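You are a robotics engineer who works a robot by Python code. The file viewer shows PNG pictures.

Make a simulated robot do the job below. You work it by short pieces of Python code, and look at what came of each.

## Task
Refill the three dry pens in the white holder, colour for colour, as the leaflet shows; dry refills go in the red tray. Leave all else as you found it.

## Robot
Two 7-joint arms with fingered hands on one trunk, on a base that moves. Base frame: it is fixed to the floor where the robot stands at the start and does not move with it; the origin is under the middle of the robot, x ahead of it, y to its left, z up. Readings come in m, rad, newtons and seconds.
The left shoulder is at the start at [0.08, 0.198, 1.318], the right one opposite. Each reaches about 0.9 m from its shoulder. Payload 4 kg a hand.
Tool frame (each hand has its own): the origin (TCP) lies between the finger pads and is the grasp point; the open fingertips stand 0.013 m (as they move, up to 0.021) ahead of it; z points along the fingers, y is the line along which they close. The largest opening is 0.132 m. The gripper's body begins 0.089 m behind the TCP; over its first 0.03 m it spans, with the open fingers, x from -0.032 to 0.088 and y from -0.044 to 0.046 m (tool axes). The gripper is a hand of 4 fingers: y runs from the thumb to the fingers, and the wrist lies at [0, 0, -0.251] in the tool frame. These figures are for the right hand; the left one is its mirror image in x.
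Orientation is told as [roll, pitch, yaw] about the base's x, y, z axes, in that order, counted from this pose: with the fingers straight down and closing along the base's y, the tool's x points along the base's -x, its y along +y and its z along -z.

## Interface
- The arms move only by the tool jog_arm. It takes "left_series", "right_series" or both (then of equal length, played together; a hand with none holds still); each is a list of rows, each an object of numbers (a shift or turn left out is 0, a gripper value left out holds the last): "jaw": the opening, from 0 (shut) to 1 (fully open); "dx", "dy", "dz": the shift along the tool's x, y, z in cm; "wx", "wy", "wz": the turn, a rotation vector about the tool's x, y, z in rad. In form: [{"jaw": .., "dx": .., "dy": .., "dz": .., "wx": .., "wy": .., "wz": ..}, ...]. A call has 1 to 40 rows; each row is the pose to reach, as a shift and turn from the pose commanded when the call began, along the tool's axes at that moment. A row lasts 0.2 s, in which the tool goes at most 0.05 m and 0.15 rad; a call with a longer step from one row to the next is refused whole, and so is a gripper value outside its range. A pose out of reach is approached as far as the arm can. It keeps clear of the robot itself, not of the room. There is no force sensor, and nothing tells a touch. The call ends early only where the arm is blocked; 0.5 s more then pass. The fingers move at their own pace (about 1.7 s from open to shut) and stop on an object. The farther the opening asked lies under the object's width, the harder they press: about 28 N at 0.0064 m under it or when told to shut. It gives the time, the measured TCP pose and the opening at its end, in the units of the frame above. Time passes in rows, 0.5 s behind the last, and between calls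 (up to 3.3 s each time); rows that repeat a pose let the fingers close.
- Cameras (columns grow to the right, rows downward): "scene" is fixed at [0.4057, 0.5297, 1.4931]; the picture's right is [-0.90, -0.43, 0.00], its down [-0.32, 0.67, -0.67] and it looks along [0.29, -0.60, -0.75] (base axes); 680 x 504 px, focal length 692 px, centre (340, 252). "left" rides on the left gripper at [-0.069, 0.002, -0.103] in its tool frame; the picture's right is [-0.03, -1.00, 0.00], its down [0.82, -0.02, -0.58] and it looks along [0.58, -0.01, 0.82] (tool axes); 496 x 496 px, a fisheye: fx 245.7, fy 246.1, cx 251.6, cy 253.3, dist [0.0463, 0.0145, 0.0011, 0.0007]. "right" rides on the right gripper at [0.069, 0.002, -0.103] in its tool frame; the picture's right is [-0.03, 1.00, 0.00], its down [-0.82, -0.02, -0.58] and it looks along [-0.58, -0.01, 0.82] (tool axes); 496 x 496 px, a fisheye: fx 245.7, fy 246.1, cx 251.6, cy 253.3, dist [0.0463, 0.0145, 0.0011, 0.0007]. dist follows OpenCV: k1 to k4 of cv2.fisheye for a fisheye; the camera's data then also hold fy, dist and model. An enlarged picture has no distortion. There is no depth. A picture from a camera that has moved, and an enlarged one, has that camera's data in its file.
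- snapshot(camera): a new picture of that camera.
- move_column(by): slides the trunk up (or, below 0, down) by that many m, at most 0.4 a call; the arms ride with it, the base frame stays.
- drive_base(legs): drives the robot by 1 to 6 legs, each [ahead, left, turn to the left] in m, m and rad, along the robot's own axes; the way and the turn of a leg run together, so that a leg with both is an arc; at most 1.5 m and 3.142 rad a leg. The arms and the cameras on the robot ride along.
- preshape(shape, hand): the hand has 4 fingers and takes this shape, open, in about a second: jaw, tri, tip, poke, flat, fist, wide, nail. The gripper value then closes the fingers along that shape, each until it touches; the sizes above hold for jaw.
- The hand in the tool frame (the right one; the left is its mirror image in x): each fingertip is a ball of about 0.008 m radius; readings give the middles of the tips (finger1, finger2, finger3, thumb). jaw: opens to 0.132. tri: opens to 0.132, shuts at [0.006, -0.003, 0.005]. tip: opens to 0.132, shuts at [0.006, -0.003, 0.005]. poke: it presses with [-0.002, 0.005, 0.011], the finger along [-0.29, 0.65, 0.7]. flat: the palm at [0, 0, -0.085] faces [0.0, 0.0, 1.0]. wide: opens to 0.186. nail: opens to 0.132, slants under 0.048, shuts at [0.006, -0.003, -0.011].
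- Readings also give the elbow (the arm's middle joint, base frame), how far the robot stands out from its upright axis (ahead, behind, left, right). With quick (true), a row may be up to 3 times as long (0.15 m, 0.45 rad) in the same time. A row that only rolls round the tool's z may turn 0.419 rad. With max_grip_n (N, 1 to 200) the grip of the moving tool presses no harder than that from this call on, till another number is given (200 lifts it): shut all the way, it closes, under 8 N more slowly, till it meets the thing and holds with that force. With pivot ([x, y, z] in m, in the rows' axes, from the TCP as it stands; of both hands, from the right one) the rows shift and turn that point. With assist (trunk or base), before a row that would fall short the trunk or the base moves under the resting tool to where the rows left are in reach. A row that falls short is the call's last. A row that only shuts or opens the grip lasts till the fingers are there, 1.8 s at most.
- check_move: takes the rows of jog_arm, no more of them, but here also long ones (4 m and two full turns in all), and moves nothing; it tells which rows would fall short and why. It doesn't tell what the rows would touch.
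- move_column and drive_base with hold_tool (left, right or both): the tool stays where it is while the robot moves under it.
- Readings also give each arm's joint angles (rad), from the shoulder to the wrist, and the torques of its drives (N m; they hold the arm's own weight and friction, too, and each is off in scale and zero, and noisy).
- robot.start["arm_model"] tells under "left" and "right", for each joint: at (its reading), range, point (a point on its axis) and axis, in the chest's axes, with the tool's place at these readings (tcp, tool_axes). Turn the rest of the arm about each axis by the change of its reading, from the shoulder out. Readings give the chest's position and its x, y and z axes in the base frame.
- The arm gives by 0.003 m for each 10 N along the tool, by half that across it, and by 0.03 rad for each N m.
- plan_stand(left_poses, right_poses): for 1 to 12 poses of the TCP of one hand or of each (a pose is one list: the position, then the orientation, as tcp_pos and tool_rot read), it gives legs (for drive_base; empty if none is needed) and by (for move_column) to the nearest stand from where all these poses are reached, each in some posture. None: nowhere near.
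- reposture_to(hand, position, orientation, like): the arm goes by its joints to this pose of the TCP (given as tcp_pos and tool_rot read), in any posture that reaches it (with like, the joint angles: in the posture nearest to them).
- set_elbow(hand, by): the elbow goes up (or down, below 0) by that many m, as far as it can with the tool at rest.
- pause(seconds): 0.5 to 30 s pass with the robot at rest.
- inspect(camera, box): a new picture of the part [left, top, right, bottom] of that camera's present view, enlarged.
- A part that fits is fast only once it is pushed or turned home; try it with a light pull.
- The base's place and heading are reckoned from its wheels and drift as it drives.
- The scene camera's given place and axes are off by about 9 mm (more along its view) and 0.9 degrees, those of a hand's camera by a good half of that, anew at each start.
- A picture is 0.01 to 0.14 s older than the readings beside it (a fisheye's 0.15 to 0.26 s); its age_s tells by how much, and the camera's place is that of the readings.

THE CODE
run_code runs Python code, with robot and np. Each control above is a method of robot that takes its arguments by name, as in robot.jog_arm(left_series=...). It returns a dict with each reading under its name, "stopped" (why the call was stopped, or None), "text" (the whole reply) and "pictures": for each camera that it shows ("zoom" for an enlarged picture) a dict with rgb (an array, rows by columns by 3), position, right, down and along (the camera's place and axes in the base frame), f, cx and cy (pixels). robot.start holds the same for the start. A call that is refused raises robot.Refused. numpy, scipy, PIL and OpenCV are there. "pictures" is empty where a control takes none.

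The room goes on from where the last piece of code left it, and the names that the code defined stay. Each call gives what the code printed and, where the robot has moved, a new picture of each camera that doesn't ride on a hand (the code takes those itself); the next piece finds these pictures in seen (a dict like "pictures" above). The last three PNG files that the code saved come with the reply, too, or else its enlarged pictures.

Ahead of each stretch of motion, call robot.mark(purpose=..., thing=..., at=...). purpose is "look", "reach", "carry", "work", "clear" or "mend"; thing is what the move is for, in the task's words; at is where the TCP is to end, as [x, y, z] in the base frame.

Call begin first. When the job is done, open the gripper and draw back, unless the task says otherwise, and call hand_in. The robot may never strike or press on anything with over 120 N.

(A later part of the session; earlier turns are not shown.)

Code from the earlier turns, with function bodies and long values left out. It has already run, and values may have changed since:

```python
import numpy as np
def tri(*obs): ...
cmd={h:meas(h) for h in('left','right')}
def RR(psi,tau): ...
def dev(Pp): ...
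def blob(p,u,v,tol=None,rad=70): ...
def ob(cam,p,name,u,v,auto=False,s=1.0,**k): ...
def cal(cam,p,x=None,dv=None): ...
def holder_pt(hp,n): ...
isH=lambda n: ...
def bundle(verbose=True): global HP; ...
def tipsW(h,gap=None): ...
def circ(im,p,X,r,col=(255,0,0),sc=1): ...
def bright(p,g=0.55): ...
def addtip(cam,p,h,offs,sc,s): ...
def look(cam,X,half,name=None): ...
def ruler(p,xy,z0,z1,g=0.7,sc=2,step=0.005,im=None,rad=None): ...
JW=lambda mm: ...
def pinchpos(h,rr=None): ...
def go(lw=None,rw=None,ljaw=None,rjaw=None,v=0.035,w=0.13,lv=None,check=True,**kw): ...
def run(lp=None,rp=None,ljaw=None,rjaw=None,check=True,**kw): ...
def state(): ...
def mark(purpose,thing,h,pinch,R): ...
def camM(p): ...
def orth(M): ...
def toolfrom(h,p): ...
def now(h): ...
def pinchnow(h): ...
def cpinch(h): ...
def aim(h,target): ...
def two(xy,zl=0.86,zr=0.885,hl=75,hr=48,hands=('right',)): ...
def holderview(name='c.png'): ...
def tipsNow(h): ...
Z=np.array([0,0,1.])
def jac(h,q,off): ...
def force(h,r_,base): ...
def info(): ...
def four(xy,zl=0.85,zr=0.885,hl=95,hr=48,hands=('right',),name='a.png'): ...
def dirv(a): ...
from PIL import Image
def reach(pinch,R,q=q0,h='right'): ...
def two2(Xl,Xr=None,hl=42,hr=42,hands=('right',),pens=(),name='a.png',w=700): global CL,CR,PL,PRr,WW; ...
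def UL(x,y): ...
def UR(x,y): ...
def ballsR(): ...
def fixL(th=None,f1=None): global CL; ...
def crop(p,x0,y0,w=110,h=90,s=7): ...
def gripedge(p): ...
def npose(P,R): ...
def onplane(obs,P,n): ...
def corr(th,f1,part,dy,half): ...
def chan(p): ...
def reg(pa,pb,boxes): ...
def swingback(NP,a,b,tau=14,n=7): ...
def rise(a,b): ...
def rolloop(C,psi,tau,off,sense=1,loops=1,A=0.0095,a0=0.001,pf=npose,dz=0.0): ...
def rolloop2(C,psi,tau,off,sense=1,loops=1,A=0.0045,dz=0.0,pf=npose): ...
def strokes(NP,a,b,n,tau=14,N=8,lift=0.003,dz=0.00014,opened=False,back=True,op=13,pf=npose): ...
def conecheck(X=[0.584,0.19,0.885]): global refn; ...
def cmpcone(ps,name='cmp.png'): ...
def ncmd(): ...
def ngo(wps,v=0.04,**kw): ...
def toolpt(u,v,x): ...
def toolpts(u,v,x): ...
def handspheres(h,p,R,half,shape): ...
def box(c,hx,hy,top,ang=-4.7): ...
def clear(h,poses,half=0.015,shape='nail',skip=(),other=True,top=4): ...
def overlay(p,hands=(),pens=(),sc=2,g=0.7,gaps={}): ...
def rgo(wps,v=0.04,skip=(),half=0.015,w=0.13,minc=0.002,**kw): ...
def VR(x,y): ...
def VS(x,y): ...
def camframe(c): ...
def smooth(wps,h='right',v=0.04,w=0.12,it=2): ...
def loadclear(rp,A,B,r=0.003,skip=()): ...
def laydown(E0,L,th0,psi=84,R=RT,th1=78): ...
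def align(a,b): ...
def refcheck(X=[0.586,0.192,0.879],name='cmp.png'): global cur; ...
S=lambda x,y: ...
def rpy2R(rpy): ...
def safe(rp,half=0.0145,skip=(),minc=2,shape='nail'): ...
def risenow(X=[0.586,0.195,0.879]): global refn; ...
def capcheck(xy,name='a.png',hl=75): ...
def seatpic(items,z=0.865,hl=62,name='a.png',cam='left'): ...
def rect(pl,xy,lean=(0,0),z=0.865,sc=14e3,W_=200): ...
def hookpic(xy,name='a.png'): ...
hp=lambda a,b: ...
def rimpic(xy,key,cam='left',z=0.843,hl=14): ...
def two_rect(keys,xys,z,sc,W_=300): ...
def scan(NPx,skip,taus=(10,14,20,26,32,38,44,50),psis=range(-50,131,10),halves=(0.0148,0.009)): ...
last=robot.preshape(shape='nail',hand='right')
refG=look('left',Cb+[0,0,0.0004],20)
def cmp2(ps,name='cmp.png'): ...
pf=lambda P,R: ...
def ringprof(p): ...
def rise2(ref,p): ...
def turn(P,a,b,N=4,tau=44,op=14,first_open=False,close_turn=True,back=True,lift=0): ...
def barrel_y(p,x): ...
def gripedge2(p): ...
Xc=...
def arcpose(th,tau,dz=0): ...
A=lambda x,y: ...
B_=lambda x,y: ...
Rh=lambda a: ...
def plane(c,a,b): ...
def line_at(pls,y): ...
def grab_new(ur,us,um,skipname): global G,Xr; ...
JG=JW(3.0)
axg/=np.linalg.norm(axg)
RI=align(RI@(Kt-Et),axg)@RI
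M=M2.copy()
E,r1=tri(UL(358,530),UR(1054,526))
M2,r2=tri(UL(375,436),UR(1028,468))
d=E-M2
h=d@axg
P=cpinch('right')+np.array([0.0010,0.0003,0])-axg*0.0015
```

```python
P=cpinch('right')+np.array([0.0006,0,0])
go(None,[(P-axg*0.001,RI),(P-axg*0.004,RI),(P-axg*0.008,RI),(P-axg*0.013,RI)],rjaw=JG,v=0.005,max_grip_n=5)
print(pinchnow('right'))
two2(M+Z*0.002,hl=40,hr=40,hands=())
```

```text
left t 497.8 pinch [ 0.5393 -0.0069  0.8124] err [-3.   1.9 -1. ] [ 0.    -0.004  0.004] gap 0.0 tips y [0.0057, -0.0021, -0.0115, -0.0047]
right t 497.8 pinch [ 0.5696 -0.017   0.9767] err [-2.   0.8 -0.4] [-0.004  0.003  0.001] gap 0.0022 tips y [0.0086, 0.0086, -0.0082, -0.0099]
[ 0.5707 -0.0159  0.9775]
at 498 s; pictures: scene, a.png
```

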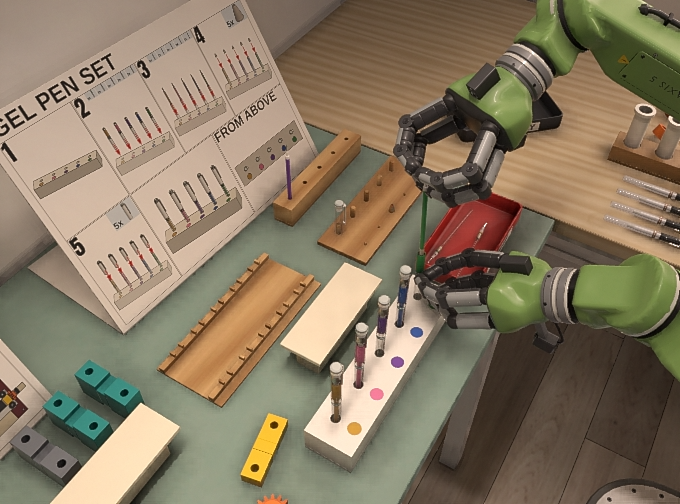

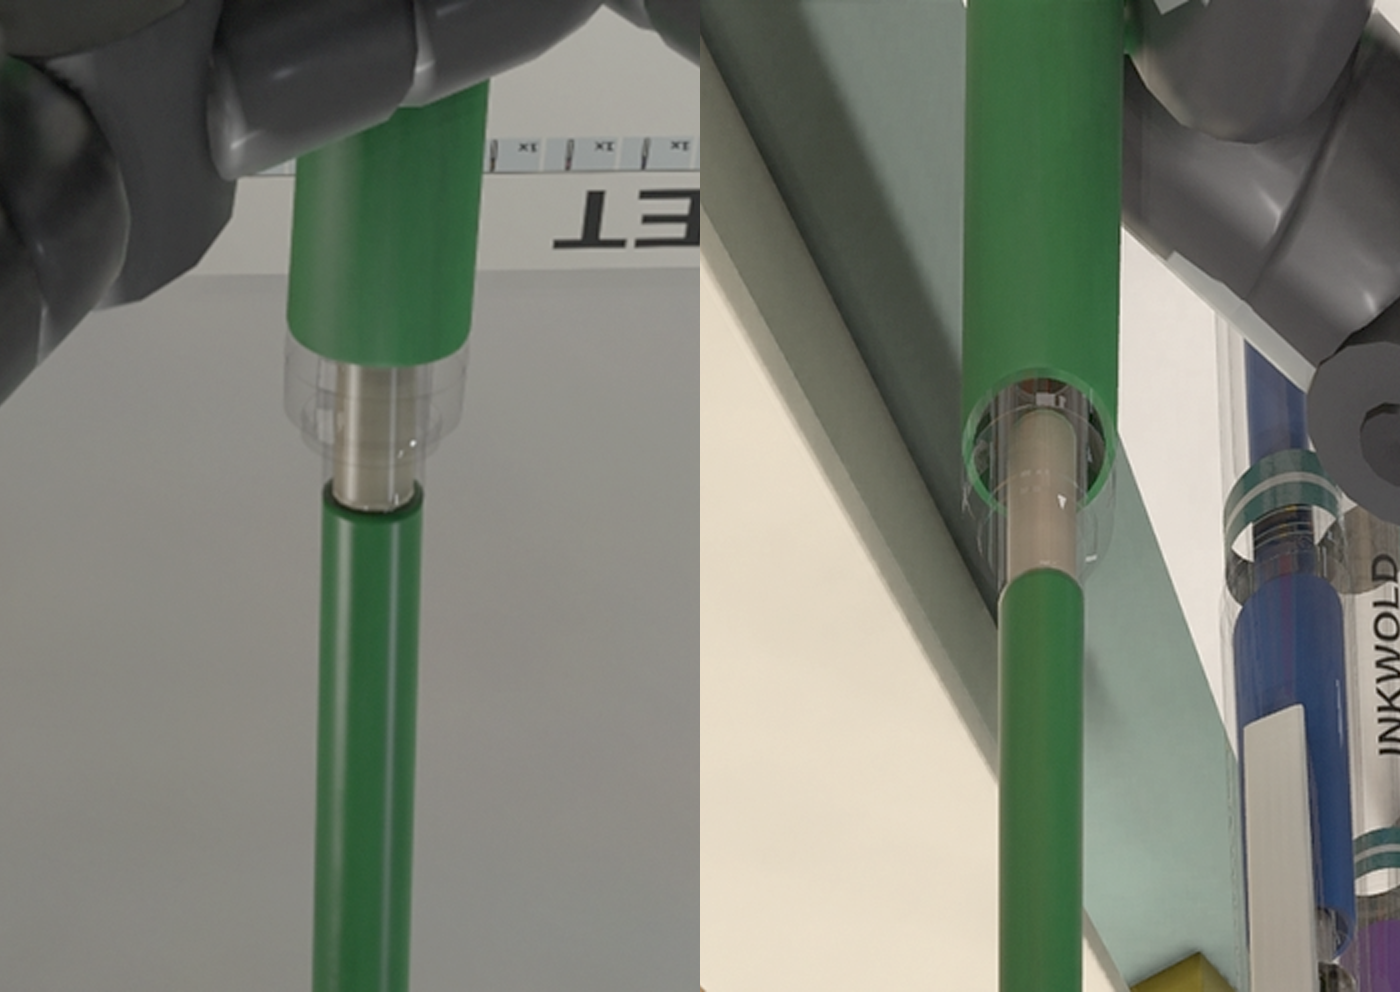

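```python
Pe=M+axg*0.0125+np.array([0.0003,-0.0015,0])
rp=smooth([(Pe,RI)],v=0.014)
safe(rp,half=0.009,skip=('green',),minc=0)
safe(rp[-1:],half=0.0145,skip=('green',),minc=0)
run(None,rp,rjaw=JG,max_grip_n=5)
two2(M+Z*0.008,hl=50,hr=50,hands=())
```

```text
8 rows; other hand 21(workF2,row 7); blue clip 26(idleF0,row 7); blue 27(idleF0,row 7); purple clip 68(idleF0,row 7)
1 rows; other hand 19(workF1,row 0); blue clip 25(idleFnail,row 0); blue 26(idleF0,row 0); purple clip 68(idleF0,row 0)
left t 499.9 pinch [ 0.5388 -0.0063  0.8126] err [-3.5  2.5 -0.8] [ 0.    -0.004  0.004] gap 0.0 tips y [0.0057, -0.0021, -0.0102, -0.0047]
right t 499.9 pinch [ 0.5675 -0.0146  0.8925] err [-0.8 -1.2 -0. ] [-0.004  0.003  0.001] gap 0.0018 tips y [0.0086, 0.0086, -0.0082, -0.0093]
at 500 s; pictures: scene, a.png
```

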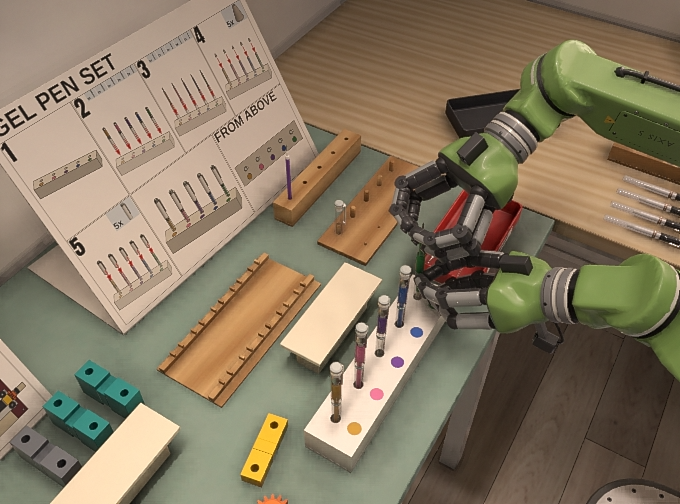

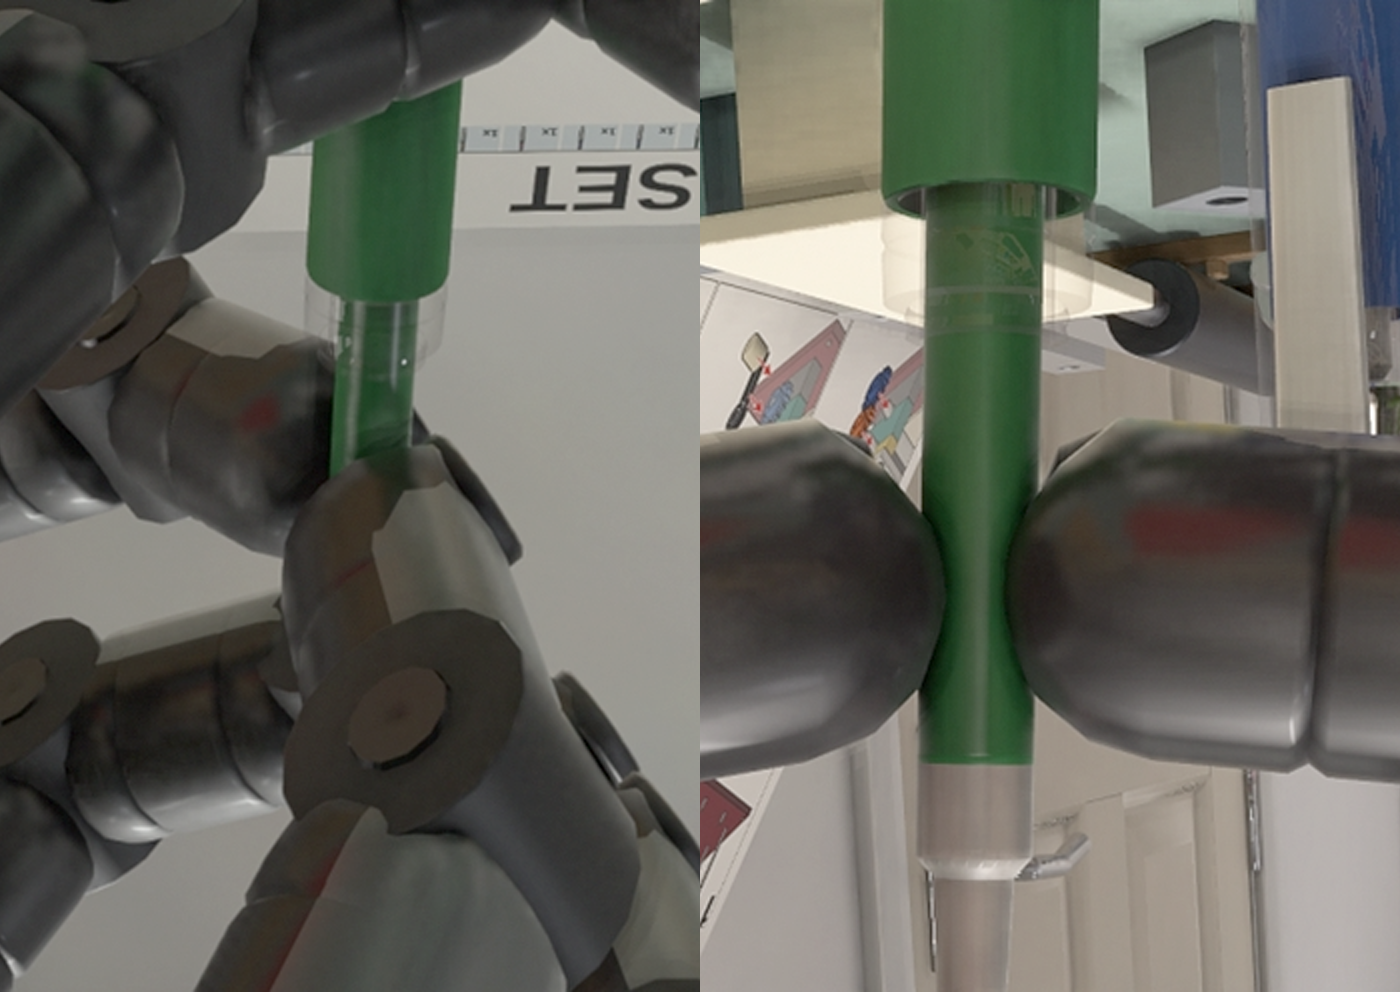

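```python
mark('clear','new green refill','right',cpinch('right'),RI)
run(None,[cmd['right']]*2,rjaw=JW(13),check=False)
BR=np.array(last['right_joint torques'])
two2(M+Z*0.006,hl=40,hr=50,hands=())
```

```text
left t 501.6 pinch [ 0.5388 -0.0064  0.8126] err [-3.5  2.4 -0.8] [ 0.    -0.004  0.002] gap 0.0 tips y [0.0057, -0.0021, -0.0102, -0.0047]
right t 501.6 pinch [ 0.5699 -0.0139  0.8937] err [ 1.6 -0.5  1.2] [-0.004  0.003  0.001] gap 0.0119 tips y [0.0143, 0.0141, -0.0134, -0.0144]
at 502 s; pictures: scene, a.png
```

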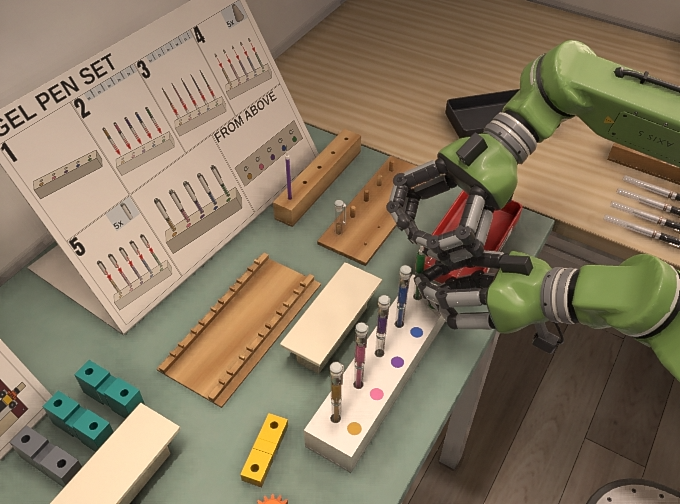

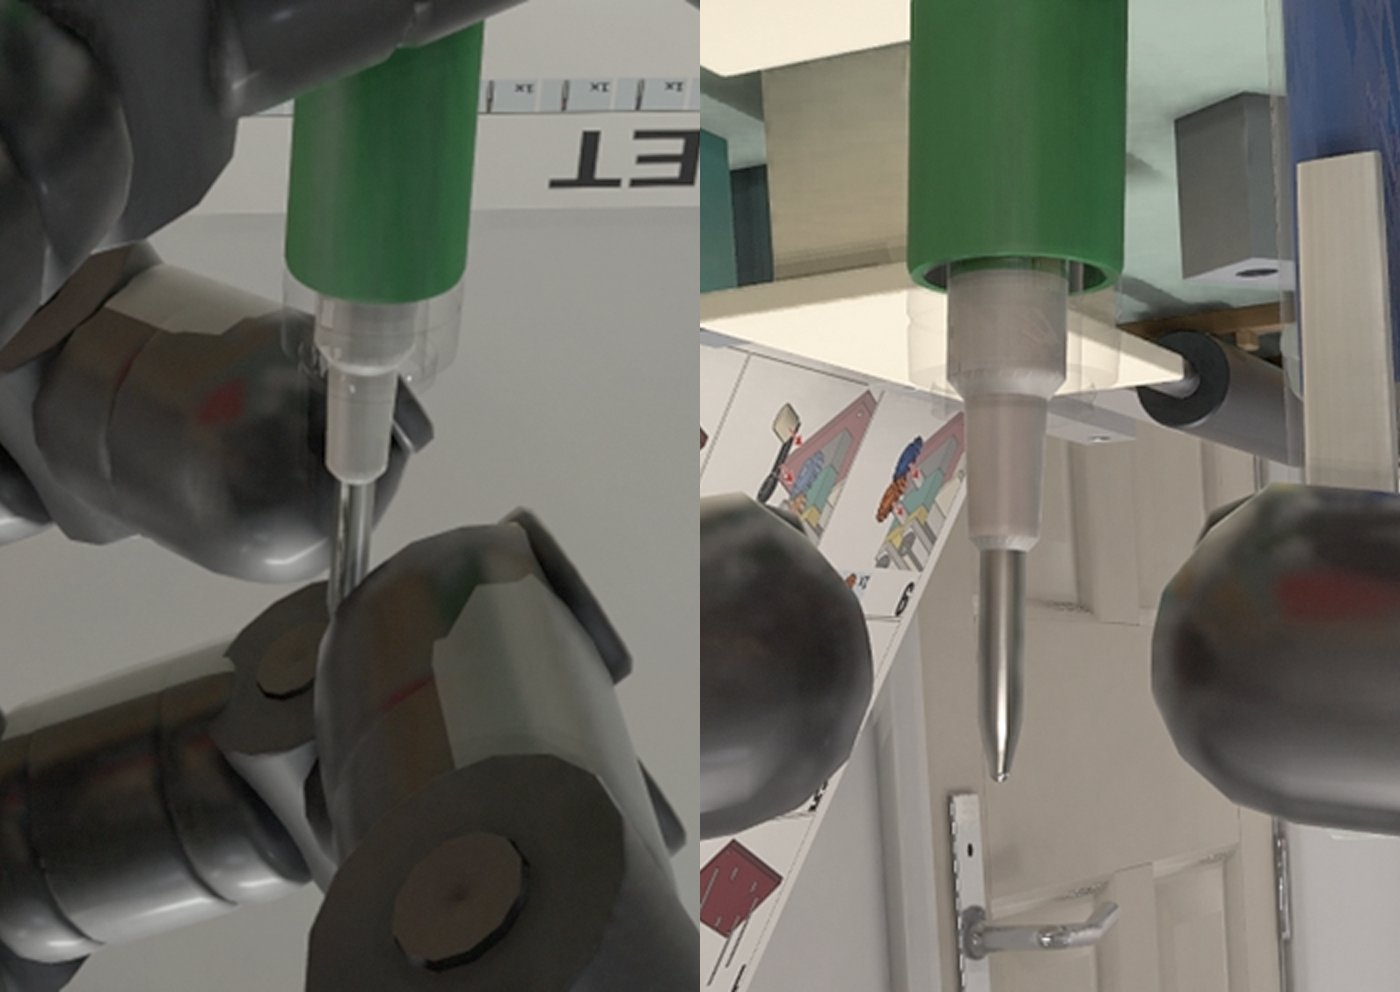

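```python
print(Xc)
p1=look('left',Xc,20)
cmp2([refG,p1])
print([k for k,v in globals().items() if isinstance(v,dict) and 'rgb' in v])
```

```text
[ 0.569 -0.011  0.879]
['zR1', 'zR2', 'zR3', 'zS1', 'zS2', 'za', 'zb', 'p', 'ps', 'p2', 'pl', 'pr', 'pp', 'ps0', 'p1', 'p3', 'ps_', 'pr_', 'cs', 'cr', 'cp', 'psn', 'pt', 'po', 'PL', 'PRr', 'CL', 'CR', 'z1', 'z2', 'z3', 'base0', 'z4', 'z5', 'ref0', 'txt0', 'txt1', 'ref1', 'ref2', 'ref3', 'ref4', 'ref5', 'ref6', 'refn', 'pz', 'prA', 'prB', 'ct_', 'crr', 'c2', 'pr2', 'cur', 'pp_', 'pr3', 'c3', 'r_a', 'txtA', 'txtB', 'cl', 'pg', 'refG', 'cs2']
at 502 s; pictures: cmp.png
```

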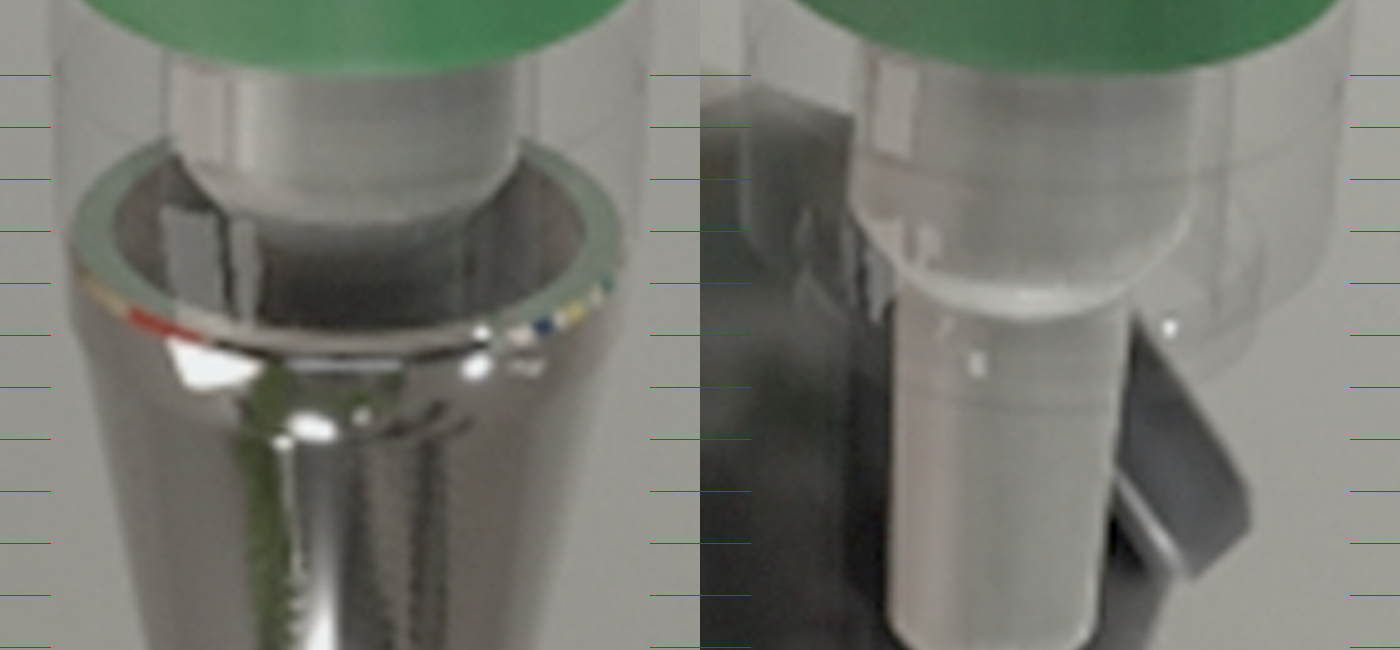

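```python
Nk,r=tri(UL(357,468),UR(1004,543));print(Nk,r)
print(pinchnow('right'),cpinch('right'))
Np=Nk+axg*(0.893-Nk[2]);d=Np-pinchnow('right');print(d,d@RI[:,1],d@dirv(62))
info()
```

```text
[ 0.5696 -0.0117  0.887 ] [0.0, 0.0]
[ 0.5688 -0.0134  0.8939] [ 0.5684 -0.0133  0.8924]
[ 0.0011  0.0014 -0.0009] -0.00033044875432239296 0.001792289798509533
tips [  5.7   5.8  -2.1   0.6 -10.2   7.   -4.7   4.9] [ 14.3 -10.6  14.1 -11.2 -13.4 -11.1 -14.4 -11.2]
F L [ 6.7 -1.8 -0.5] R [0. 0. 0.]
[ 0.5391 -0.0058  0.8131] [ 0.5688 -0.0134  0.8939]
at 502 s; pictures: none, as the robot has not moved
```

```python
P=cpinch('right')+np.array([0.0010,0.0011,0.0002])
mark('work','new green refill','right',P-axg*0.008,RI)
rp=[pf(P,RI),pf(P,RI)]+[pf(P-axg*s,RI) for s in (0.002,0.005,0.008,0.008)]
run(None,rp,rjaw=[JW(13),0,0,0,0,0],max_grip_n=15)
info()
p1=look('left',Xc,20)
cmp2([refG,p1])
two2(M+Z*0.006,hl=40,hr=50,hands=())
```

```text
left t 503.7 pinch [ 0.5388 -0.0064  0.8125] err [-3.5  2.4 -0.9] [ 0.    -0.004  0.002] gap 0.0 tips y [0.0057, -0.0021, -0.0102, -0.0039]
right t 503.7 pinch [ 0.5686 -0.0091  0.8888] err [-0.5  2.8  4.1] [-0.004  0.     0.003] gap 0.0001 tips y [0.0057, 0.0058, -0.0054, -0.006]
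tips [  5.7   5.8  -2.1   0.6 -10.2   7.   -3.9   5.4] [  5.7 -12.4   5.8 -11.6  -5.4 -12.2  -6.  -12.6]
F L [ 6.  -0.5  0.1] R [-1.4 -4.3 -5.1]
[ 0.5391 -0.0057  0.8131] [ 0.5709 -0.0094  0.8887]
at 504 s; pictures: scene, cmp.png, a.png
```

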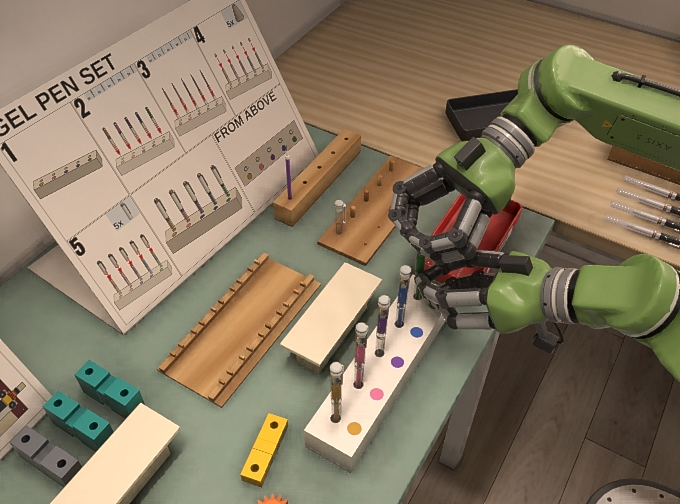

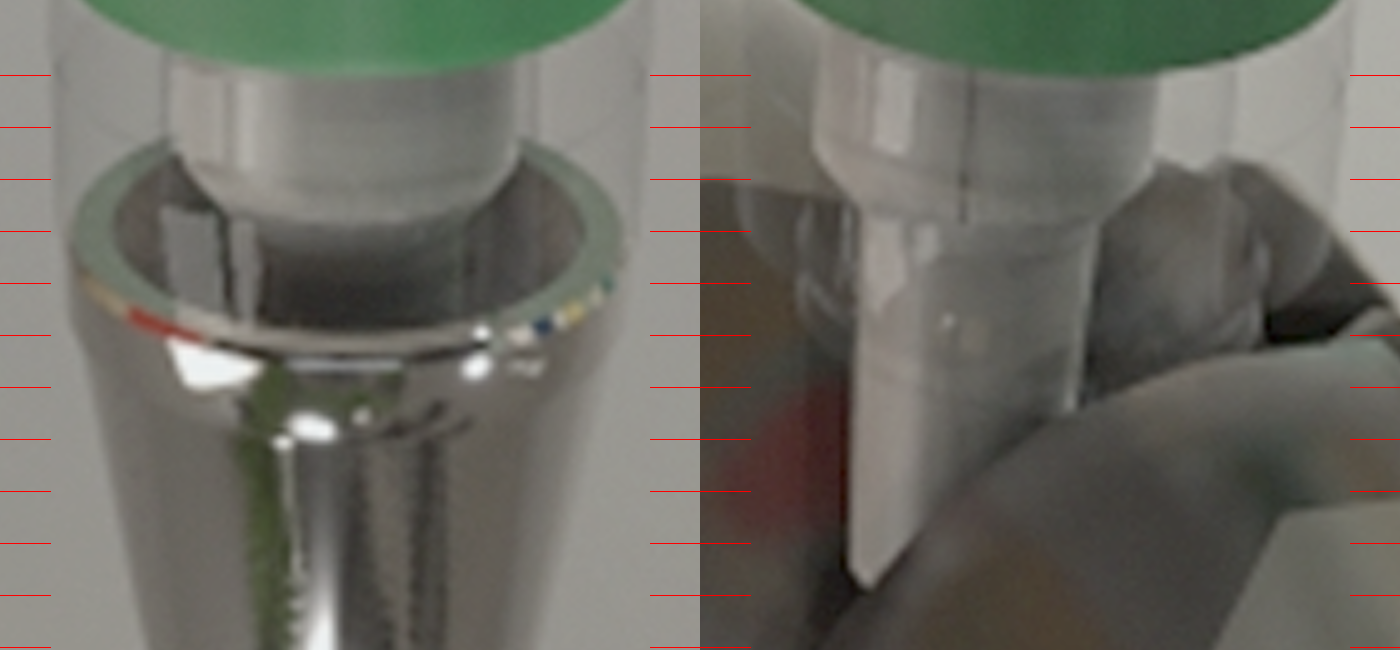

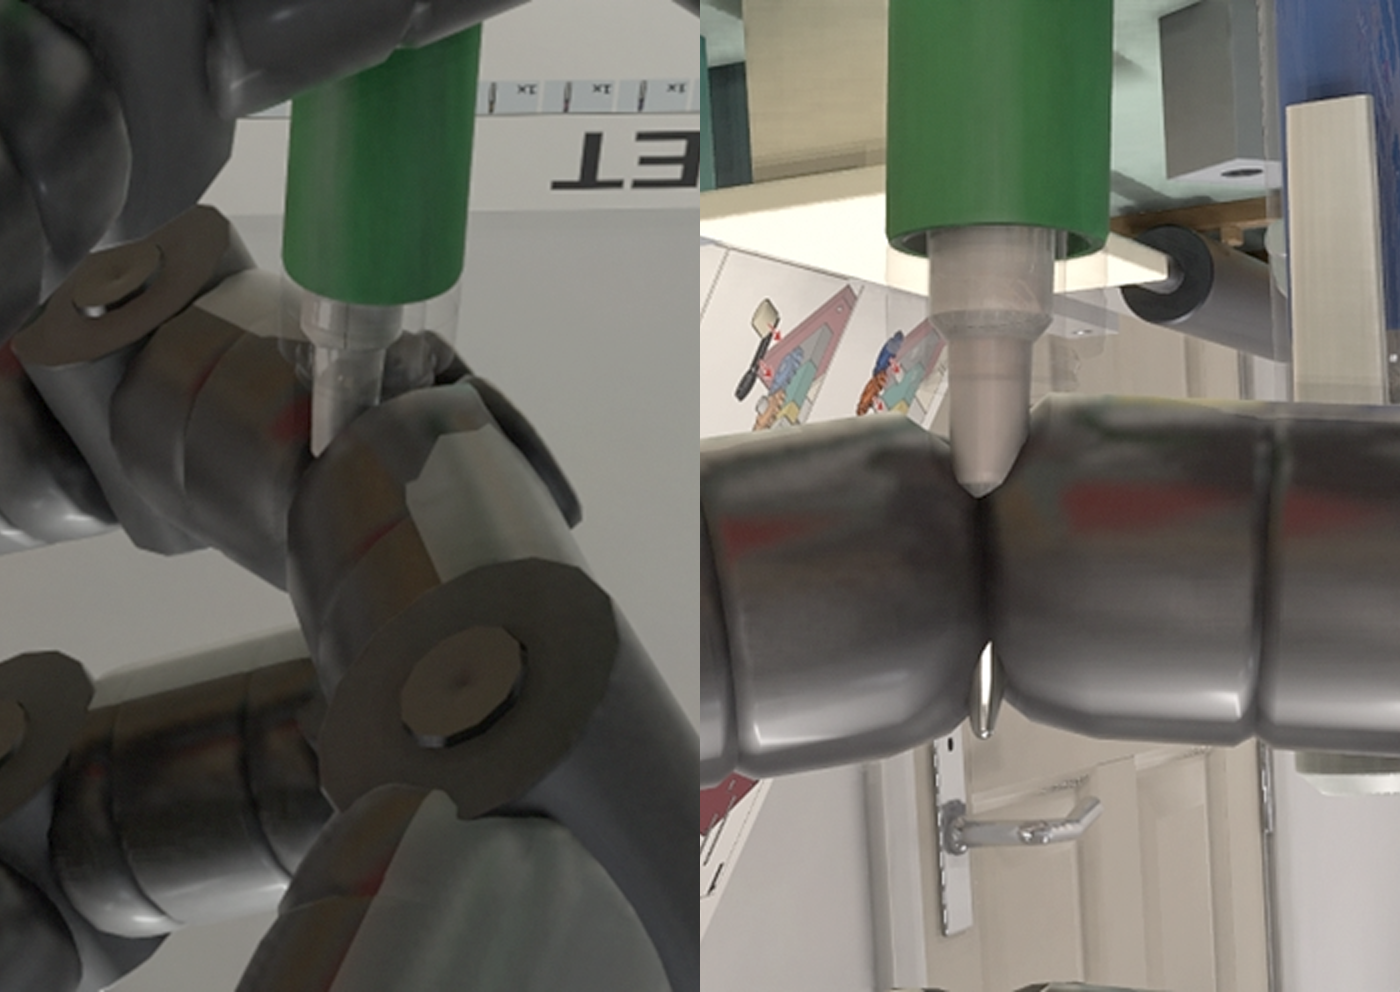

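```python
RC=RR(30,44)
CP=np.array([0.6655,-0.1646,0.7779])
P0_=P.copy()
mark('clear','new green refill','right',P0_+Z*0.02,RI)
run(None,[pf(P0_-axg*0.002,RI),pf(P0_,RI),pf(P0_,RI)],rjaw=[0,0,JW(14)],check=False)
rp=smooth([(P0_+axg*0.025,RI),(np.array([0.61,-0.08,0.915]),RR(45,50)),(CP+np.array([-0.004,-0.003,0.07]),RC),(CP+Z*0.022,RC)],v=0.04)
safe(rp,half=0.0155,skip=('green',),minc=3)
print(clear('right',[pf(CP,RC)],0.0155),'|',clear('right',[pf(CP,RC)],0.011))
mark('reach','green pen cone','right',CP,RC)
run(None,rp,rjaw=JW(15),max_grip_n=1.5)
p1=look('left',Xc,20)
cmp2([refG,p1])
pr=look('right',CP,60);p=look('scene',CP,20)
a=overlay(pr,('right',),[((0.666,-0.166),0.77,0.79)]);b=overlay(p,('right',),[((0.666,-0.166),0.77,0.79)])
Image.fromarray(np.hstack([a[:,146:846],b[:992,330:1030]])).save('a.png')
```

```text
left t 505.6 pinch [ 0.539  -0.0064  0.8125] err [-3.3  2.4 -0.9] [ 0.    -0.004  0.004] gap 0.0 tips y [0.0057, -0.0021, -0.0102, -0.004]
right t 505.6 pinch [ 0.5696 -0.0116  0.8925] err [ 0.2  0.7 -0.2] [-0.005  0.003  0.002] gap 0.0136 tips y [0.0152, 0.015, -0.0148, -0.0153]
9 rows; S2 18(workTnail,row 8); P3 19(workT0,row 8); board 20(workFnail,row 8); S3 24(workT0,row 8)
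board -2(workFnail,row 0); S2 4(workT0,row 0); S3 8(workT1,row 0); table 8(workFnail,row 0) | board -2(workFnail,row 0); S2 0(workT0,row 0); S3 7(workT1,row 0); table 8(workFnail,row 0)
left t 507.9 pinch [ 0.5389 -0.0064  0.8125] err [-3.4  2.4 -0.9] [ 0.    -0.004  0.004] gap 0.0 tips y [0.0057, -0.0021, -0.0102, -0.0052]
right t 507.9 pinch [ 0.6657 -0.1642  0.8008] err [0.3 0.3 0.9] [ 0.     0.001 -0.005] gap 0.0148 tips y [0.0151, 0.0157, -0.0156, -0.0153]
at 508 s; pictures: scene, cmp.png, a.png
```

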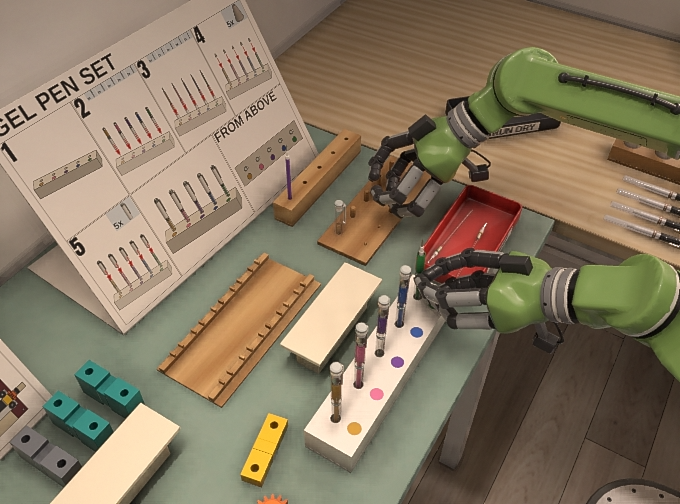

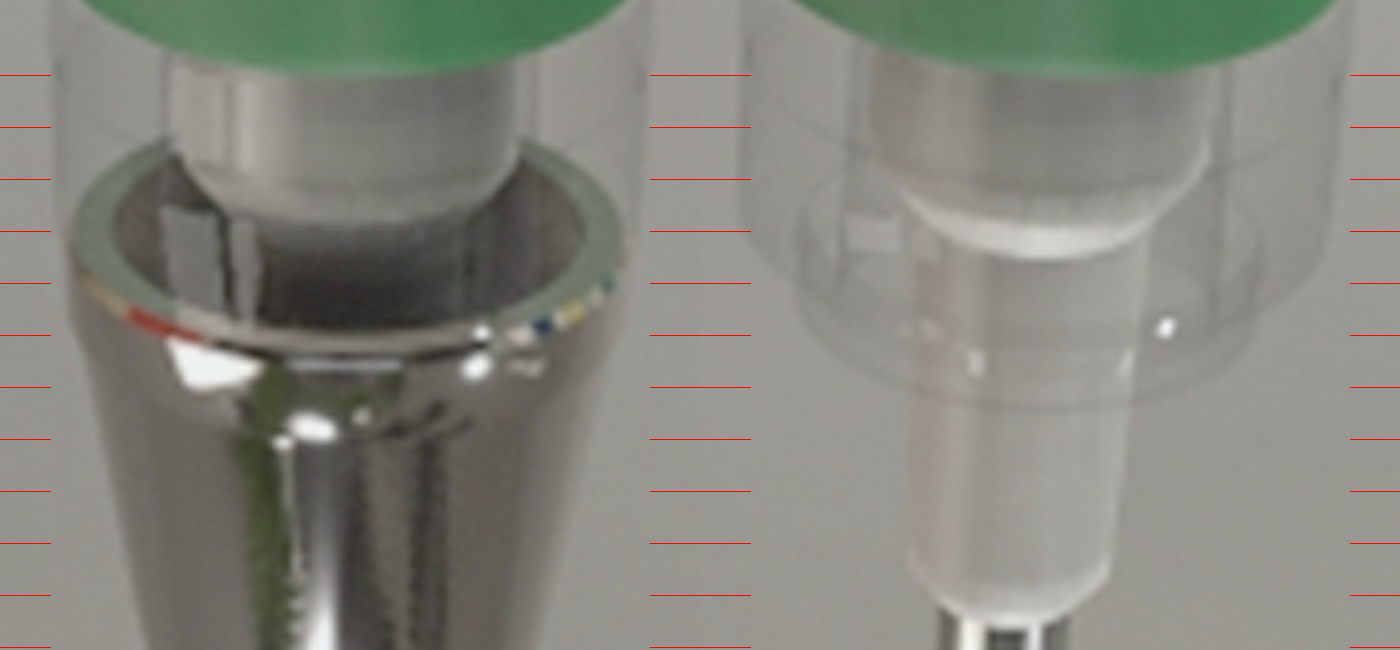

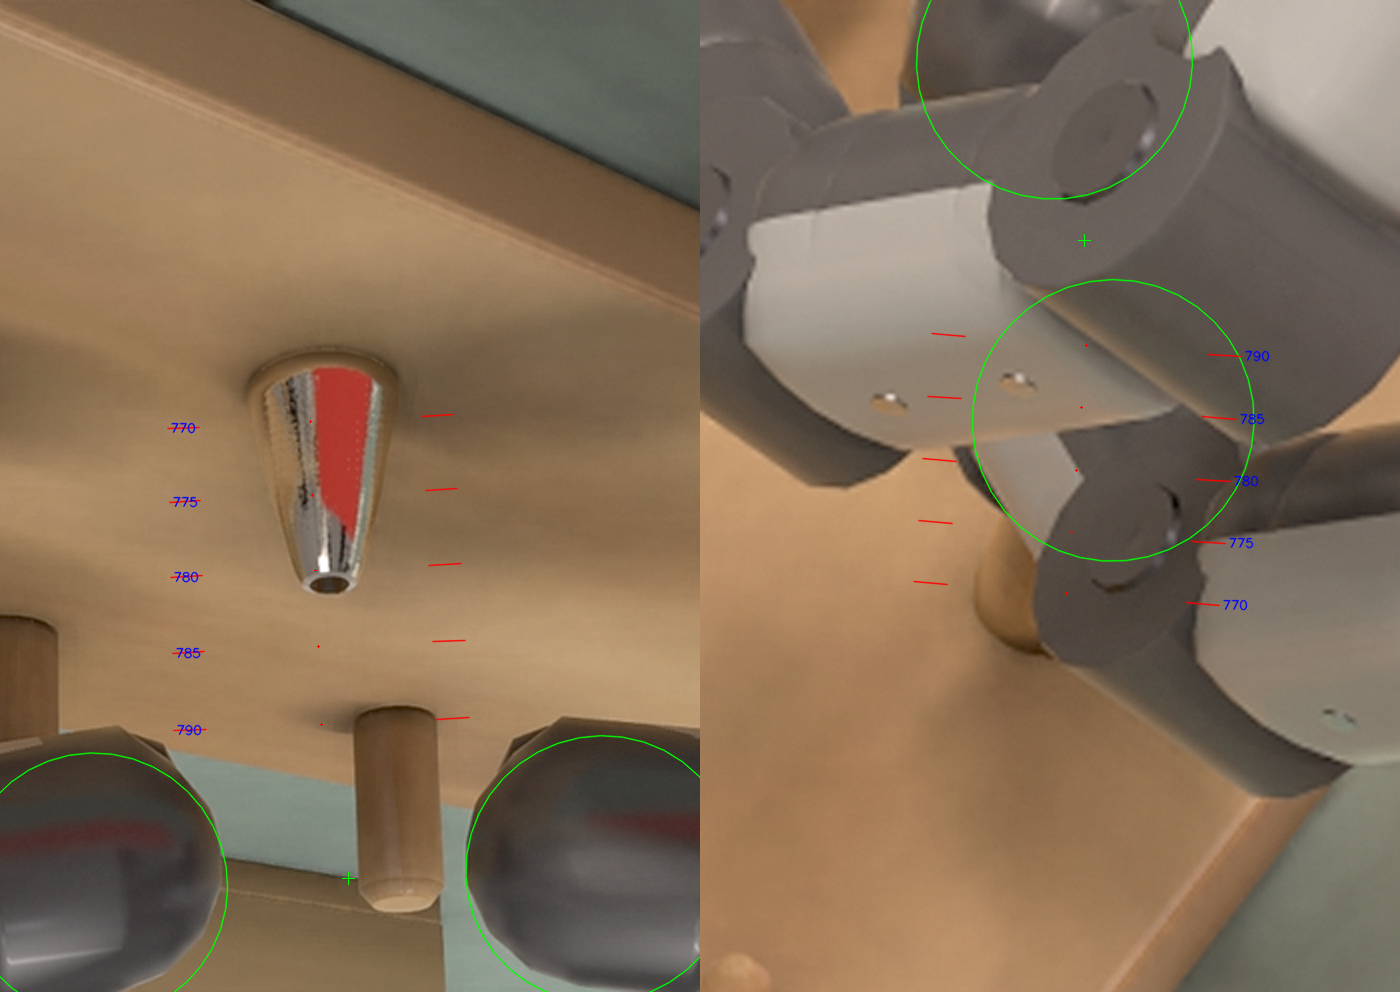

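```python
CP2=CP-RC[:,1]*0.0005+Z*0.0001
mark('reach','green pen cone','right',CP2,RC)
rp=[pf(CP2+Z*s,RC) for s in (0.014,0.006,0.002,0,0)]
run(None,rp,rjaw=[JW(15)]*4+[0],max_grip_n=1.5)
pr=look('right',CP2,50)
a=overlay(pr,('right',),[((0.666,-0.166),0.77,0.79)])
info()
Image.fromarray(a).save('a.png')
```

```text
left t 510.2 pinch [ 0.5389 -0.0065  0.8125] err [-3.4  2.3 -0.9] [ 0.    -0.004  0.004] gap 0.0 tips y [0.0057, -0.0021, -0.0102, -0.0041]
right t 510.2 pinch [ 0.6659 -0.1643  0.7791] err [0.2 0.6 1.1] [ 0.     0.001 -0.005] gap 0.0014 tips y [0.0087, 0.0066, -0.007, -0.0099]
tips [  5.7   5.8  -2.1   0.6 -10.2   7.   -4.1   4.4] [  8.7 -10.9   6.6 -10.4  -7.  -10.7  -9.9 -11.3]
F L [ 6.8 -2.2 -0.6] R [ 0.7 -1.4  0.2]
[ 0.5392 -0.0059  0.813 ] [ 0.6665 -0.1647  0.7777]
at 510 s; pictures: scene, a.png
```

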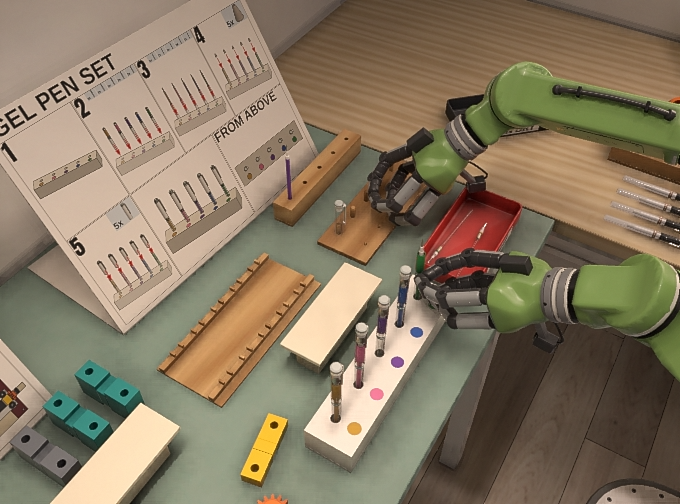

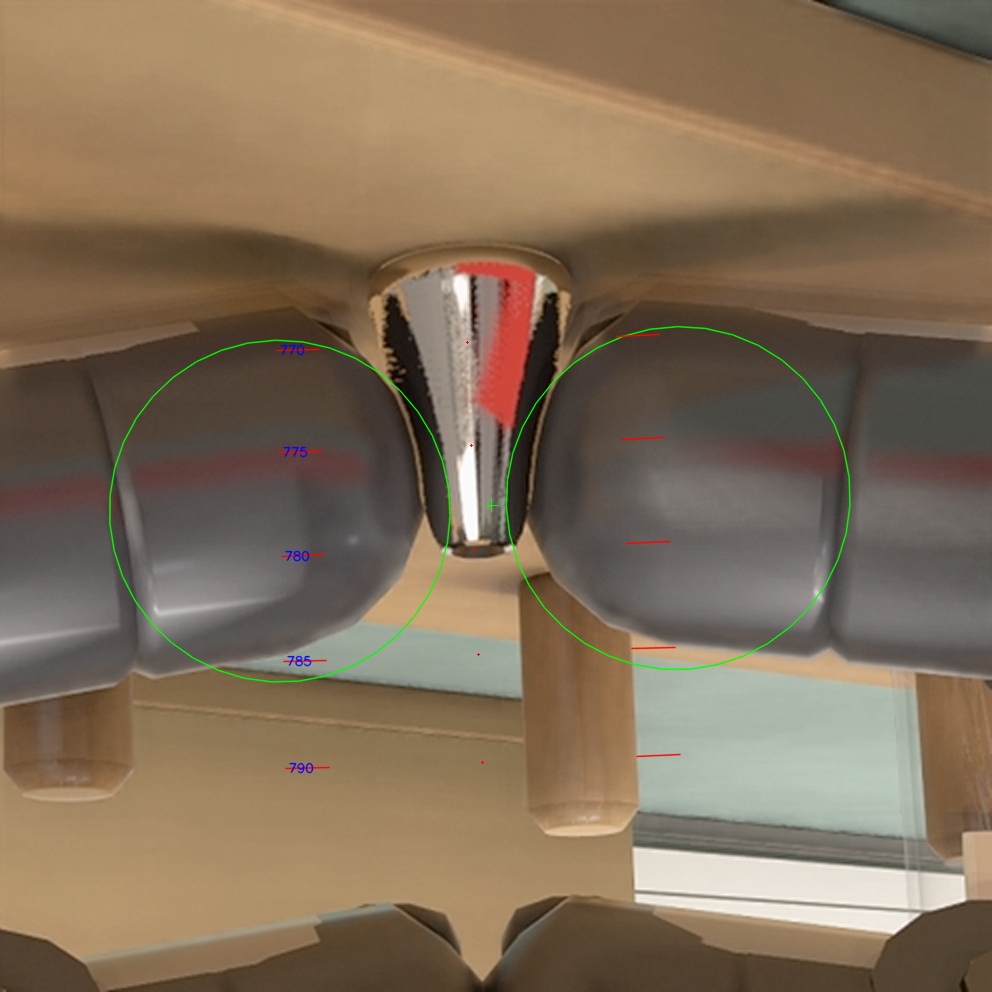

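```python
Ag=align(Z,axg)
RJ=Ag@RR(134,44)
PH=M+axg*0.032
rp=[pf(CP2+Z*s,RC) for s in (0.003,0.008,0.015)]
save_cmd=cmd['right'];cmd['right']=rp[-1]
rp+=smooth([(CP2+Z*0.06,RR(42,44)),(np.array([0.61,-0.08,0.925]),RR(90,44)),(PH+np.array([0.003,-0.008,0.008]),RJ),(PH,RJ)],v=0.035,w=0.135)
cmd['right']=save_cmd
safe(rp[3:],half=0.010,skip=('green',),minc=3)
mark('carry','green pen cone','right',M+axg*0.010,RJ)
run(None,rp,rjaw=0,max_grip_n=1.5)
two2(M+Z*0.018,hl=40,hr=50,hands=())
```

```text
15 rows; S2 23(workTnail,row 0); P3 25(workT0,row 0); board 28(workFnail,row 0); P2 29(workT0,row 0)
left t 514.4 pinch [ 0.5389 -0.0066  0.8125] err [-3.4  2.2 -0.9] [-0.001 -0.004  0.002] gap 0.0 tips y [0.0057, -0.0026, -0.0102, -0.0043]
right t 514.4 pinch [ 0.5684 -0.0134  0.9125] err [-0.4 -0.7  0.6] [-0.001  0.004 -0.005] gap 0.0014 tips y [0.0087, 0.0066, -0.0087, -0.0099]
at 514 s; pictures: scene, a.png
```

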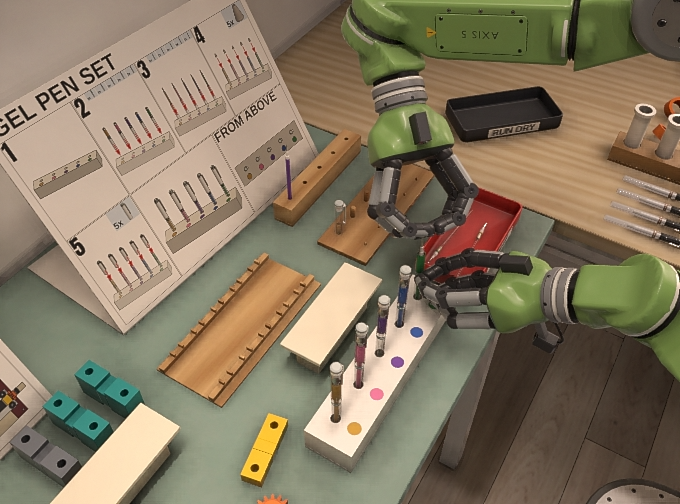

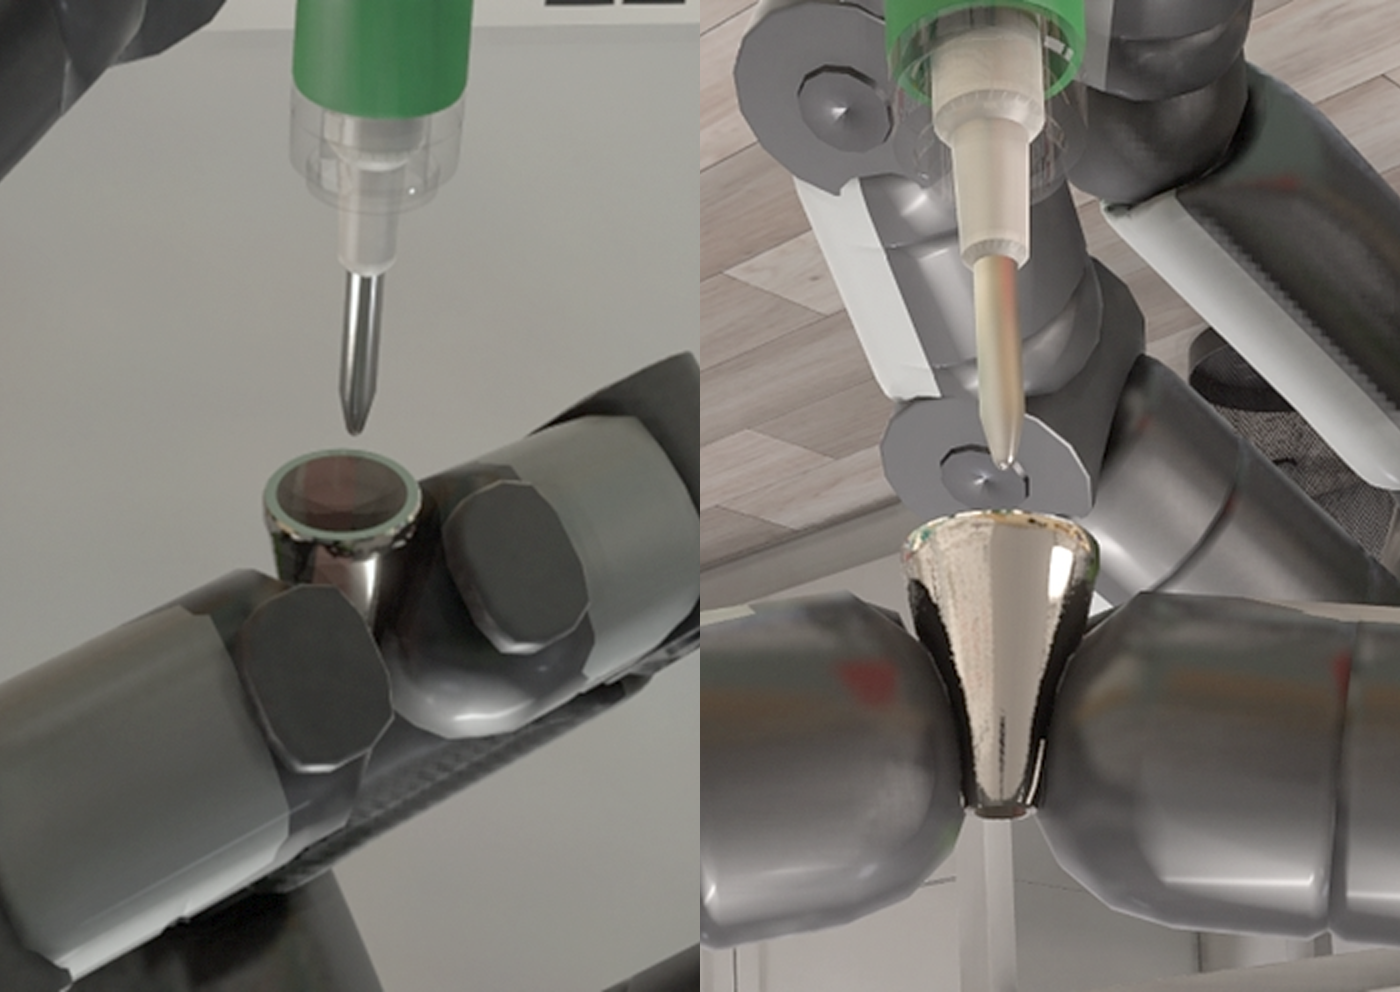

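```python
Np,r1=tri(UL(355,433),UR(1005,468));Cb,r2=tri(UL(342,493),UR(1001,540));Nk,r3=tri(UL(366,262),UR(995,250));Sp,r4=tri(UL(371,180),UR(989,165))
print(Np,r1,Cb,r2,Nk,r3,Sp,r4)
ax2=(Np-Sp)/np.linalg.norm(Np-Sp);print(ax2)
d=Cb-Sp;h=d@axg;print(h,d-h*axg)
print(pinchnow('right'),cpinch('right'))
```

```text
[ 0.5705 -0.012   0.8968] [0.0007, 0.0007] [ 0.5715 -0.0127  0.901 ] [0.001, 0.001] [ 0.5704 -0.0116  0.8857] [0.0008, 0.0008] [ 0.5705 -0.0114  0.8809] [0.0005, 0.0005]
[ 0.0015 -0.0355  0.9994]
0.020186935438266114 [ 0.0002 -0.0005 -0.    ]
[ 0.5695 -0.0109  0.9114] [ 0.5689 -0.0126  0.9119]
at 514 s; pictures: none, as the robot has not moved
```

```python
P=cpinch('right')+np.array([-0.0003,0.0004,0])
rp=[pf(P-axg*s,RJ) for s in (0.003,0.008,0.013,0.0165,0.0165)]
run(None,rp,rjaw=0,max_grip_n=1.5)
two2(M+Z*0.003,hl=24,hr=36,hands=())
```

```text
left t 515.9 pinch [ 0.539  -0.0064  0.8125] err [-3.3  2.4 -0.9] [ 0.    -0.004  0.002] gap 0.0 tips y [0.0057, -0.0022, -0.0102, -0.0037]
right t 515.9 pinch [ 0.5671 -0.0122  0.8959] err [-0.7 -0.6  0.4] [-0.003 -0.006 -0.006] gap 0.0014 tips y [0.0087, 0.0066, -0.0087, -0.0099]
at 516 s; pictures: scene, a.png
```

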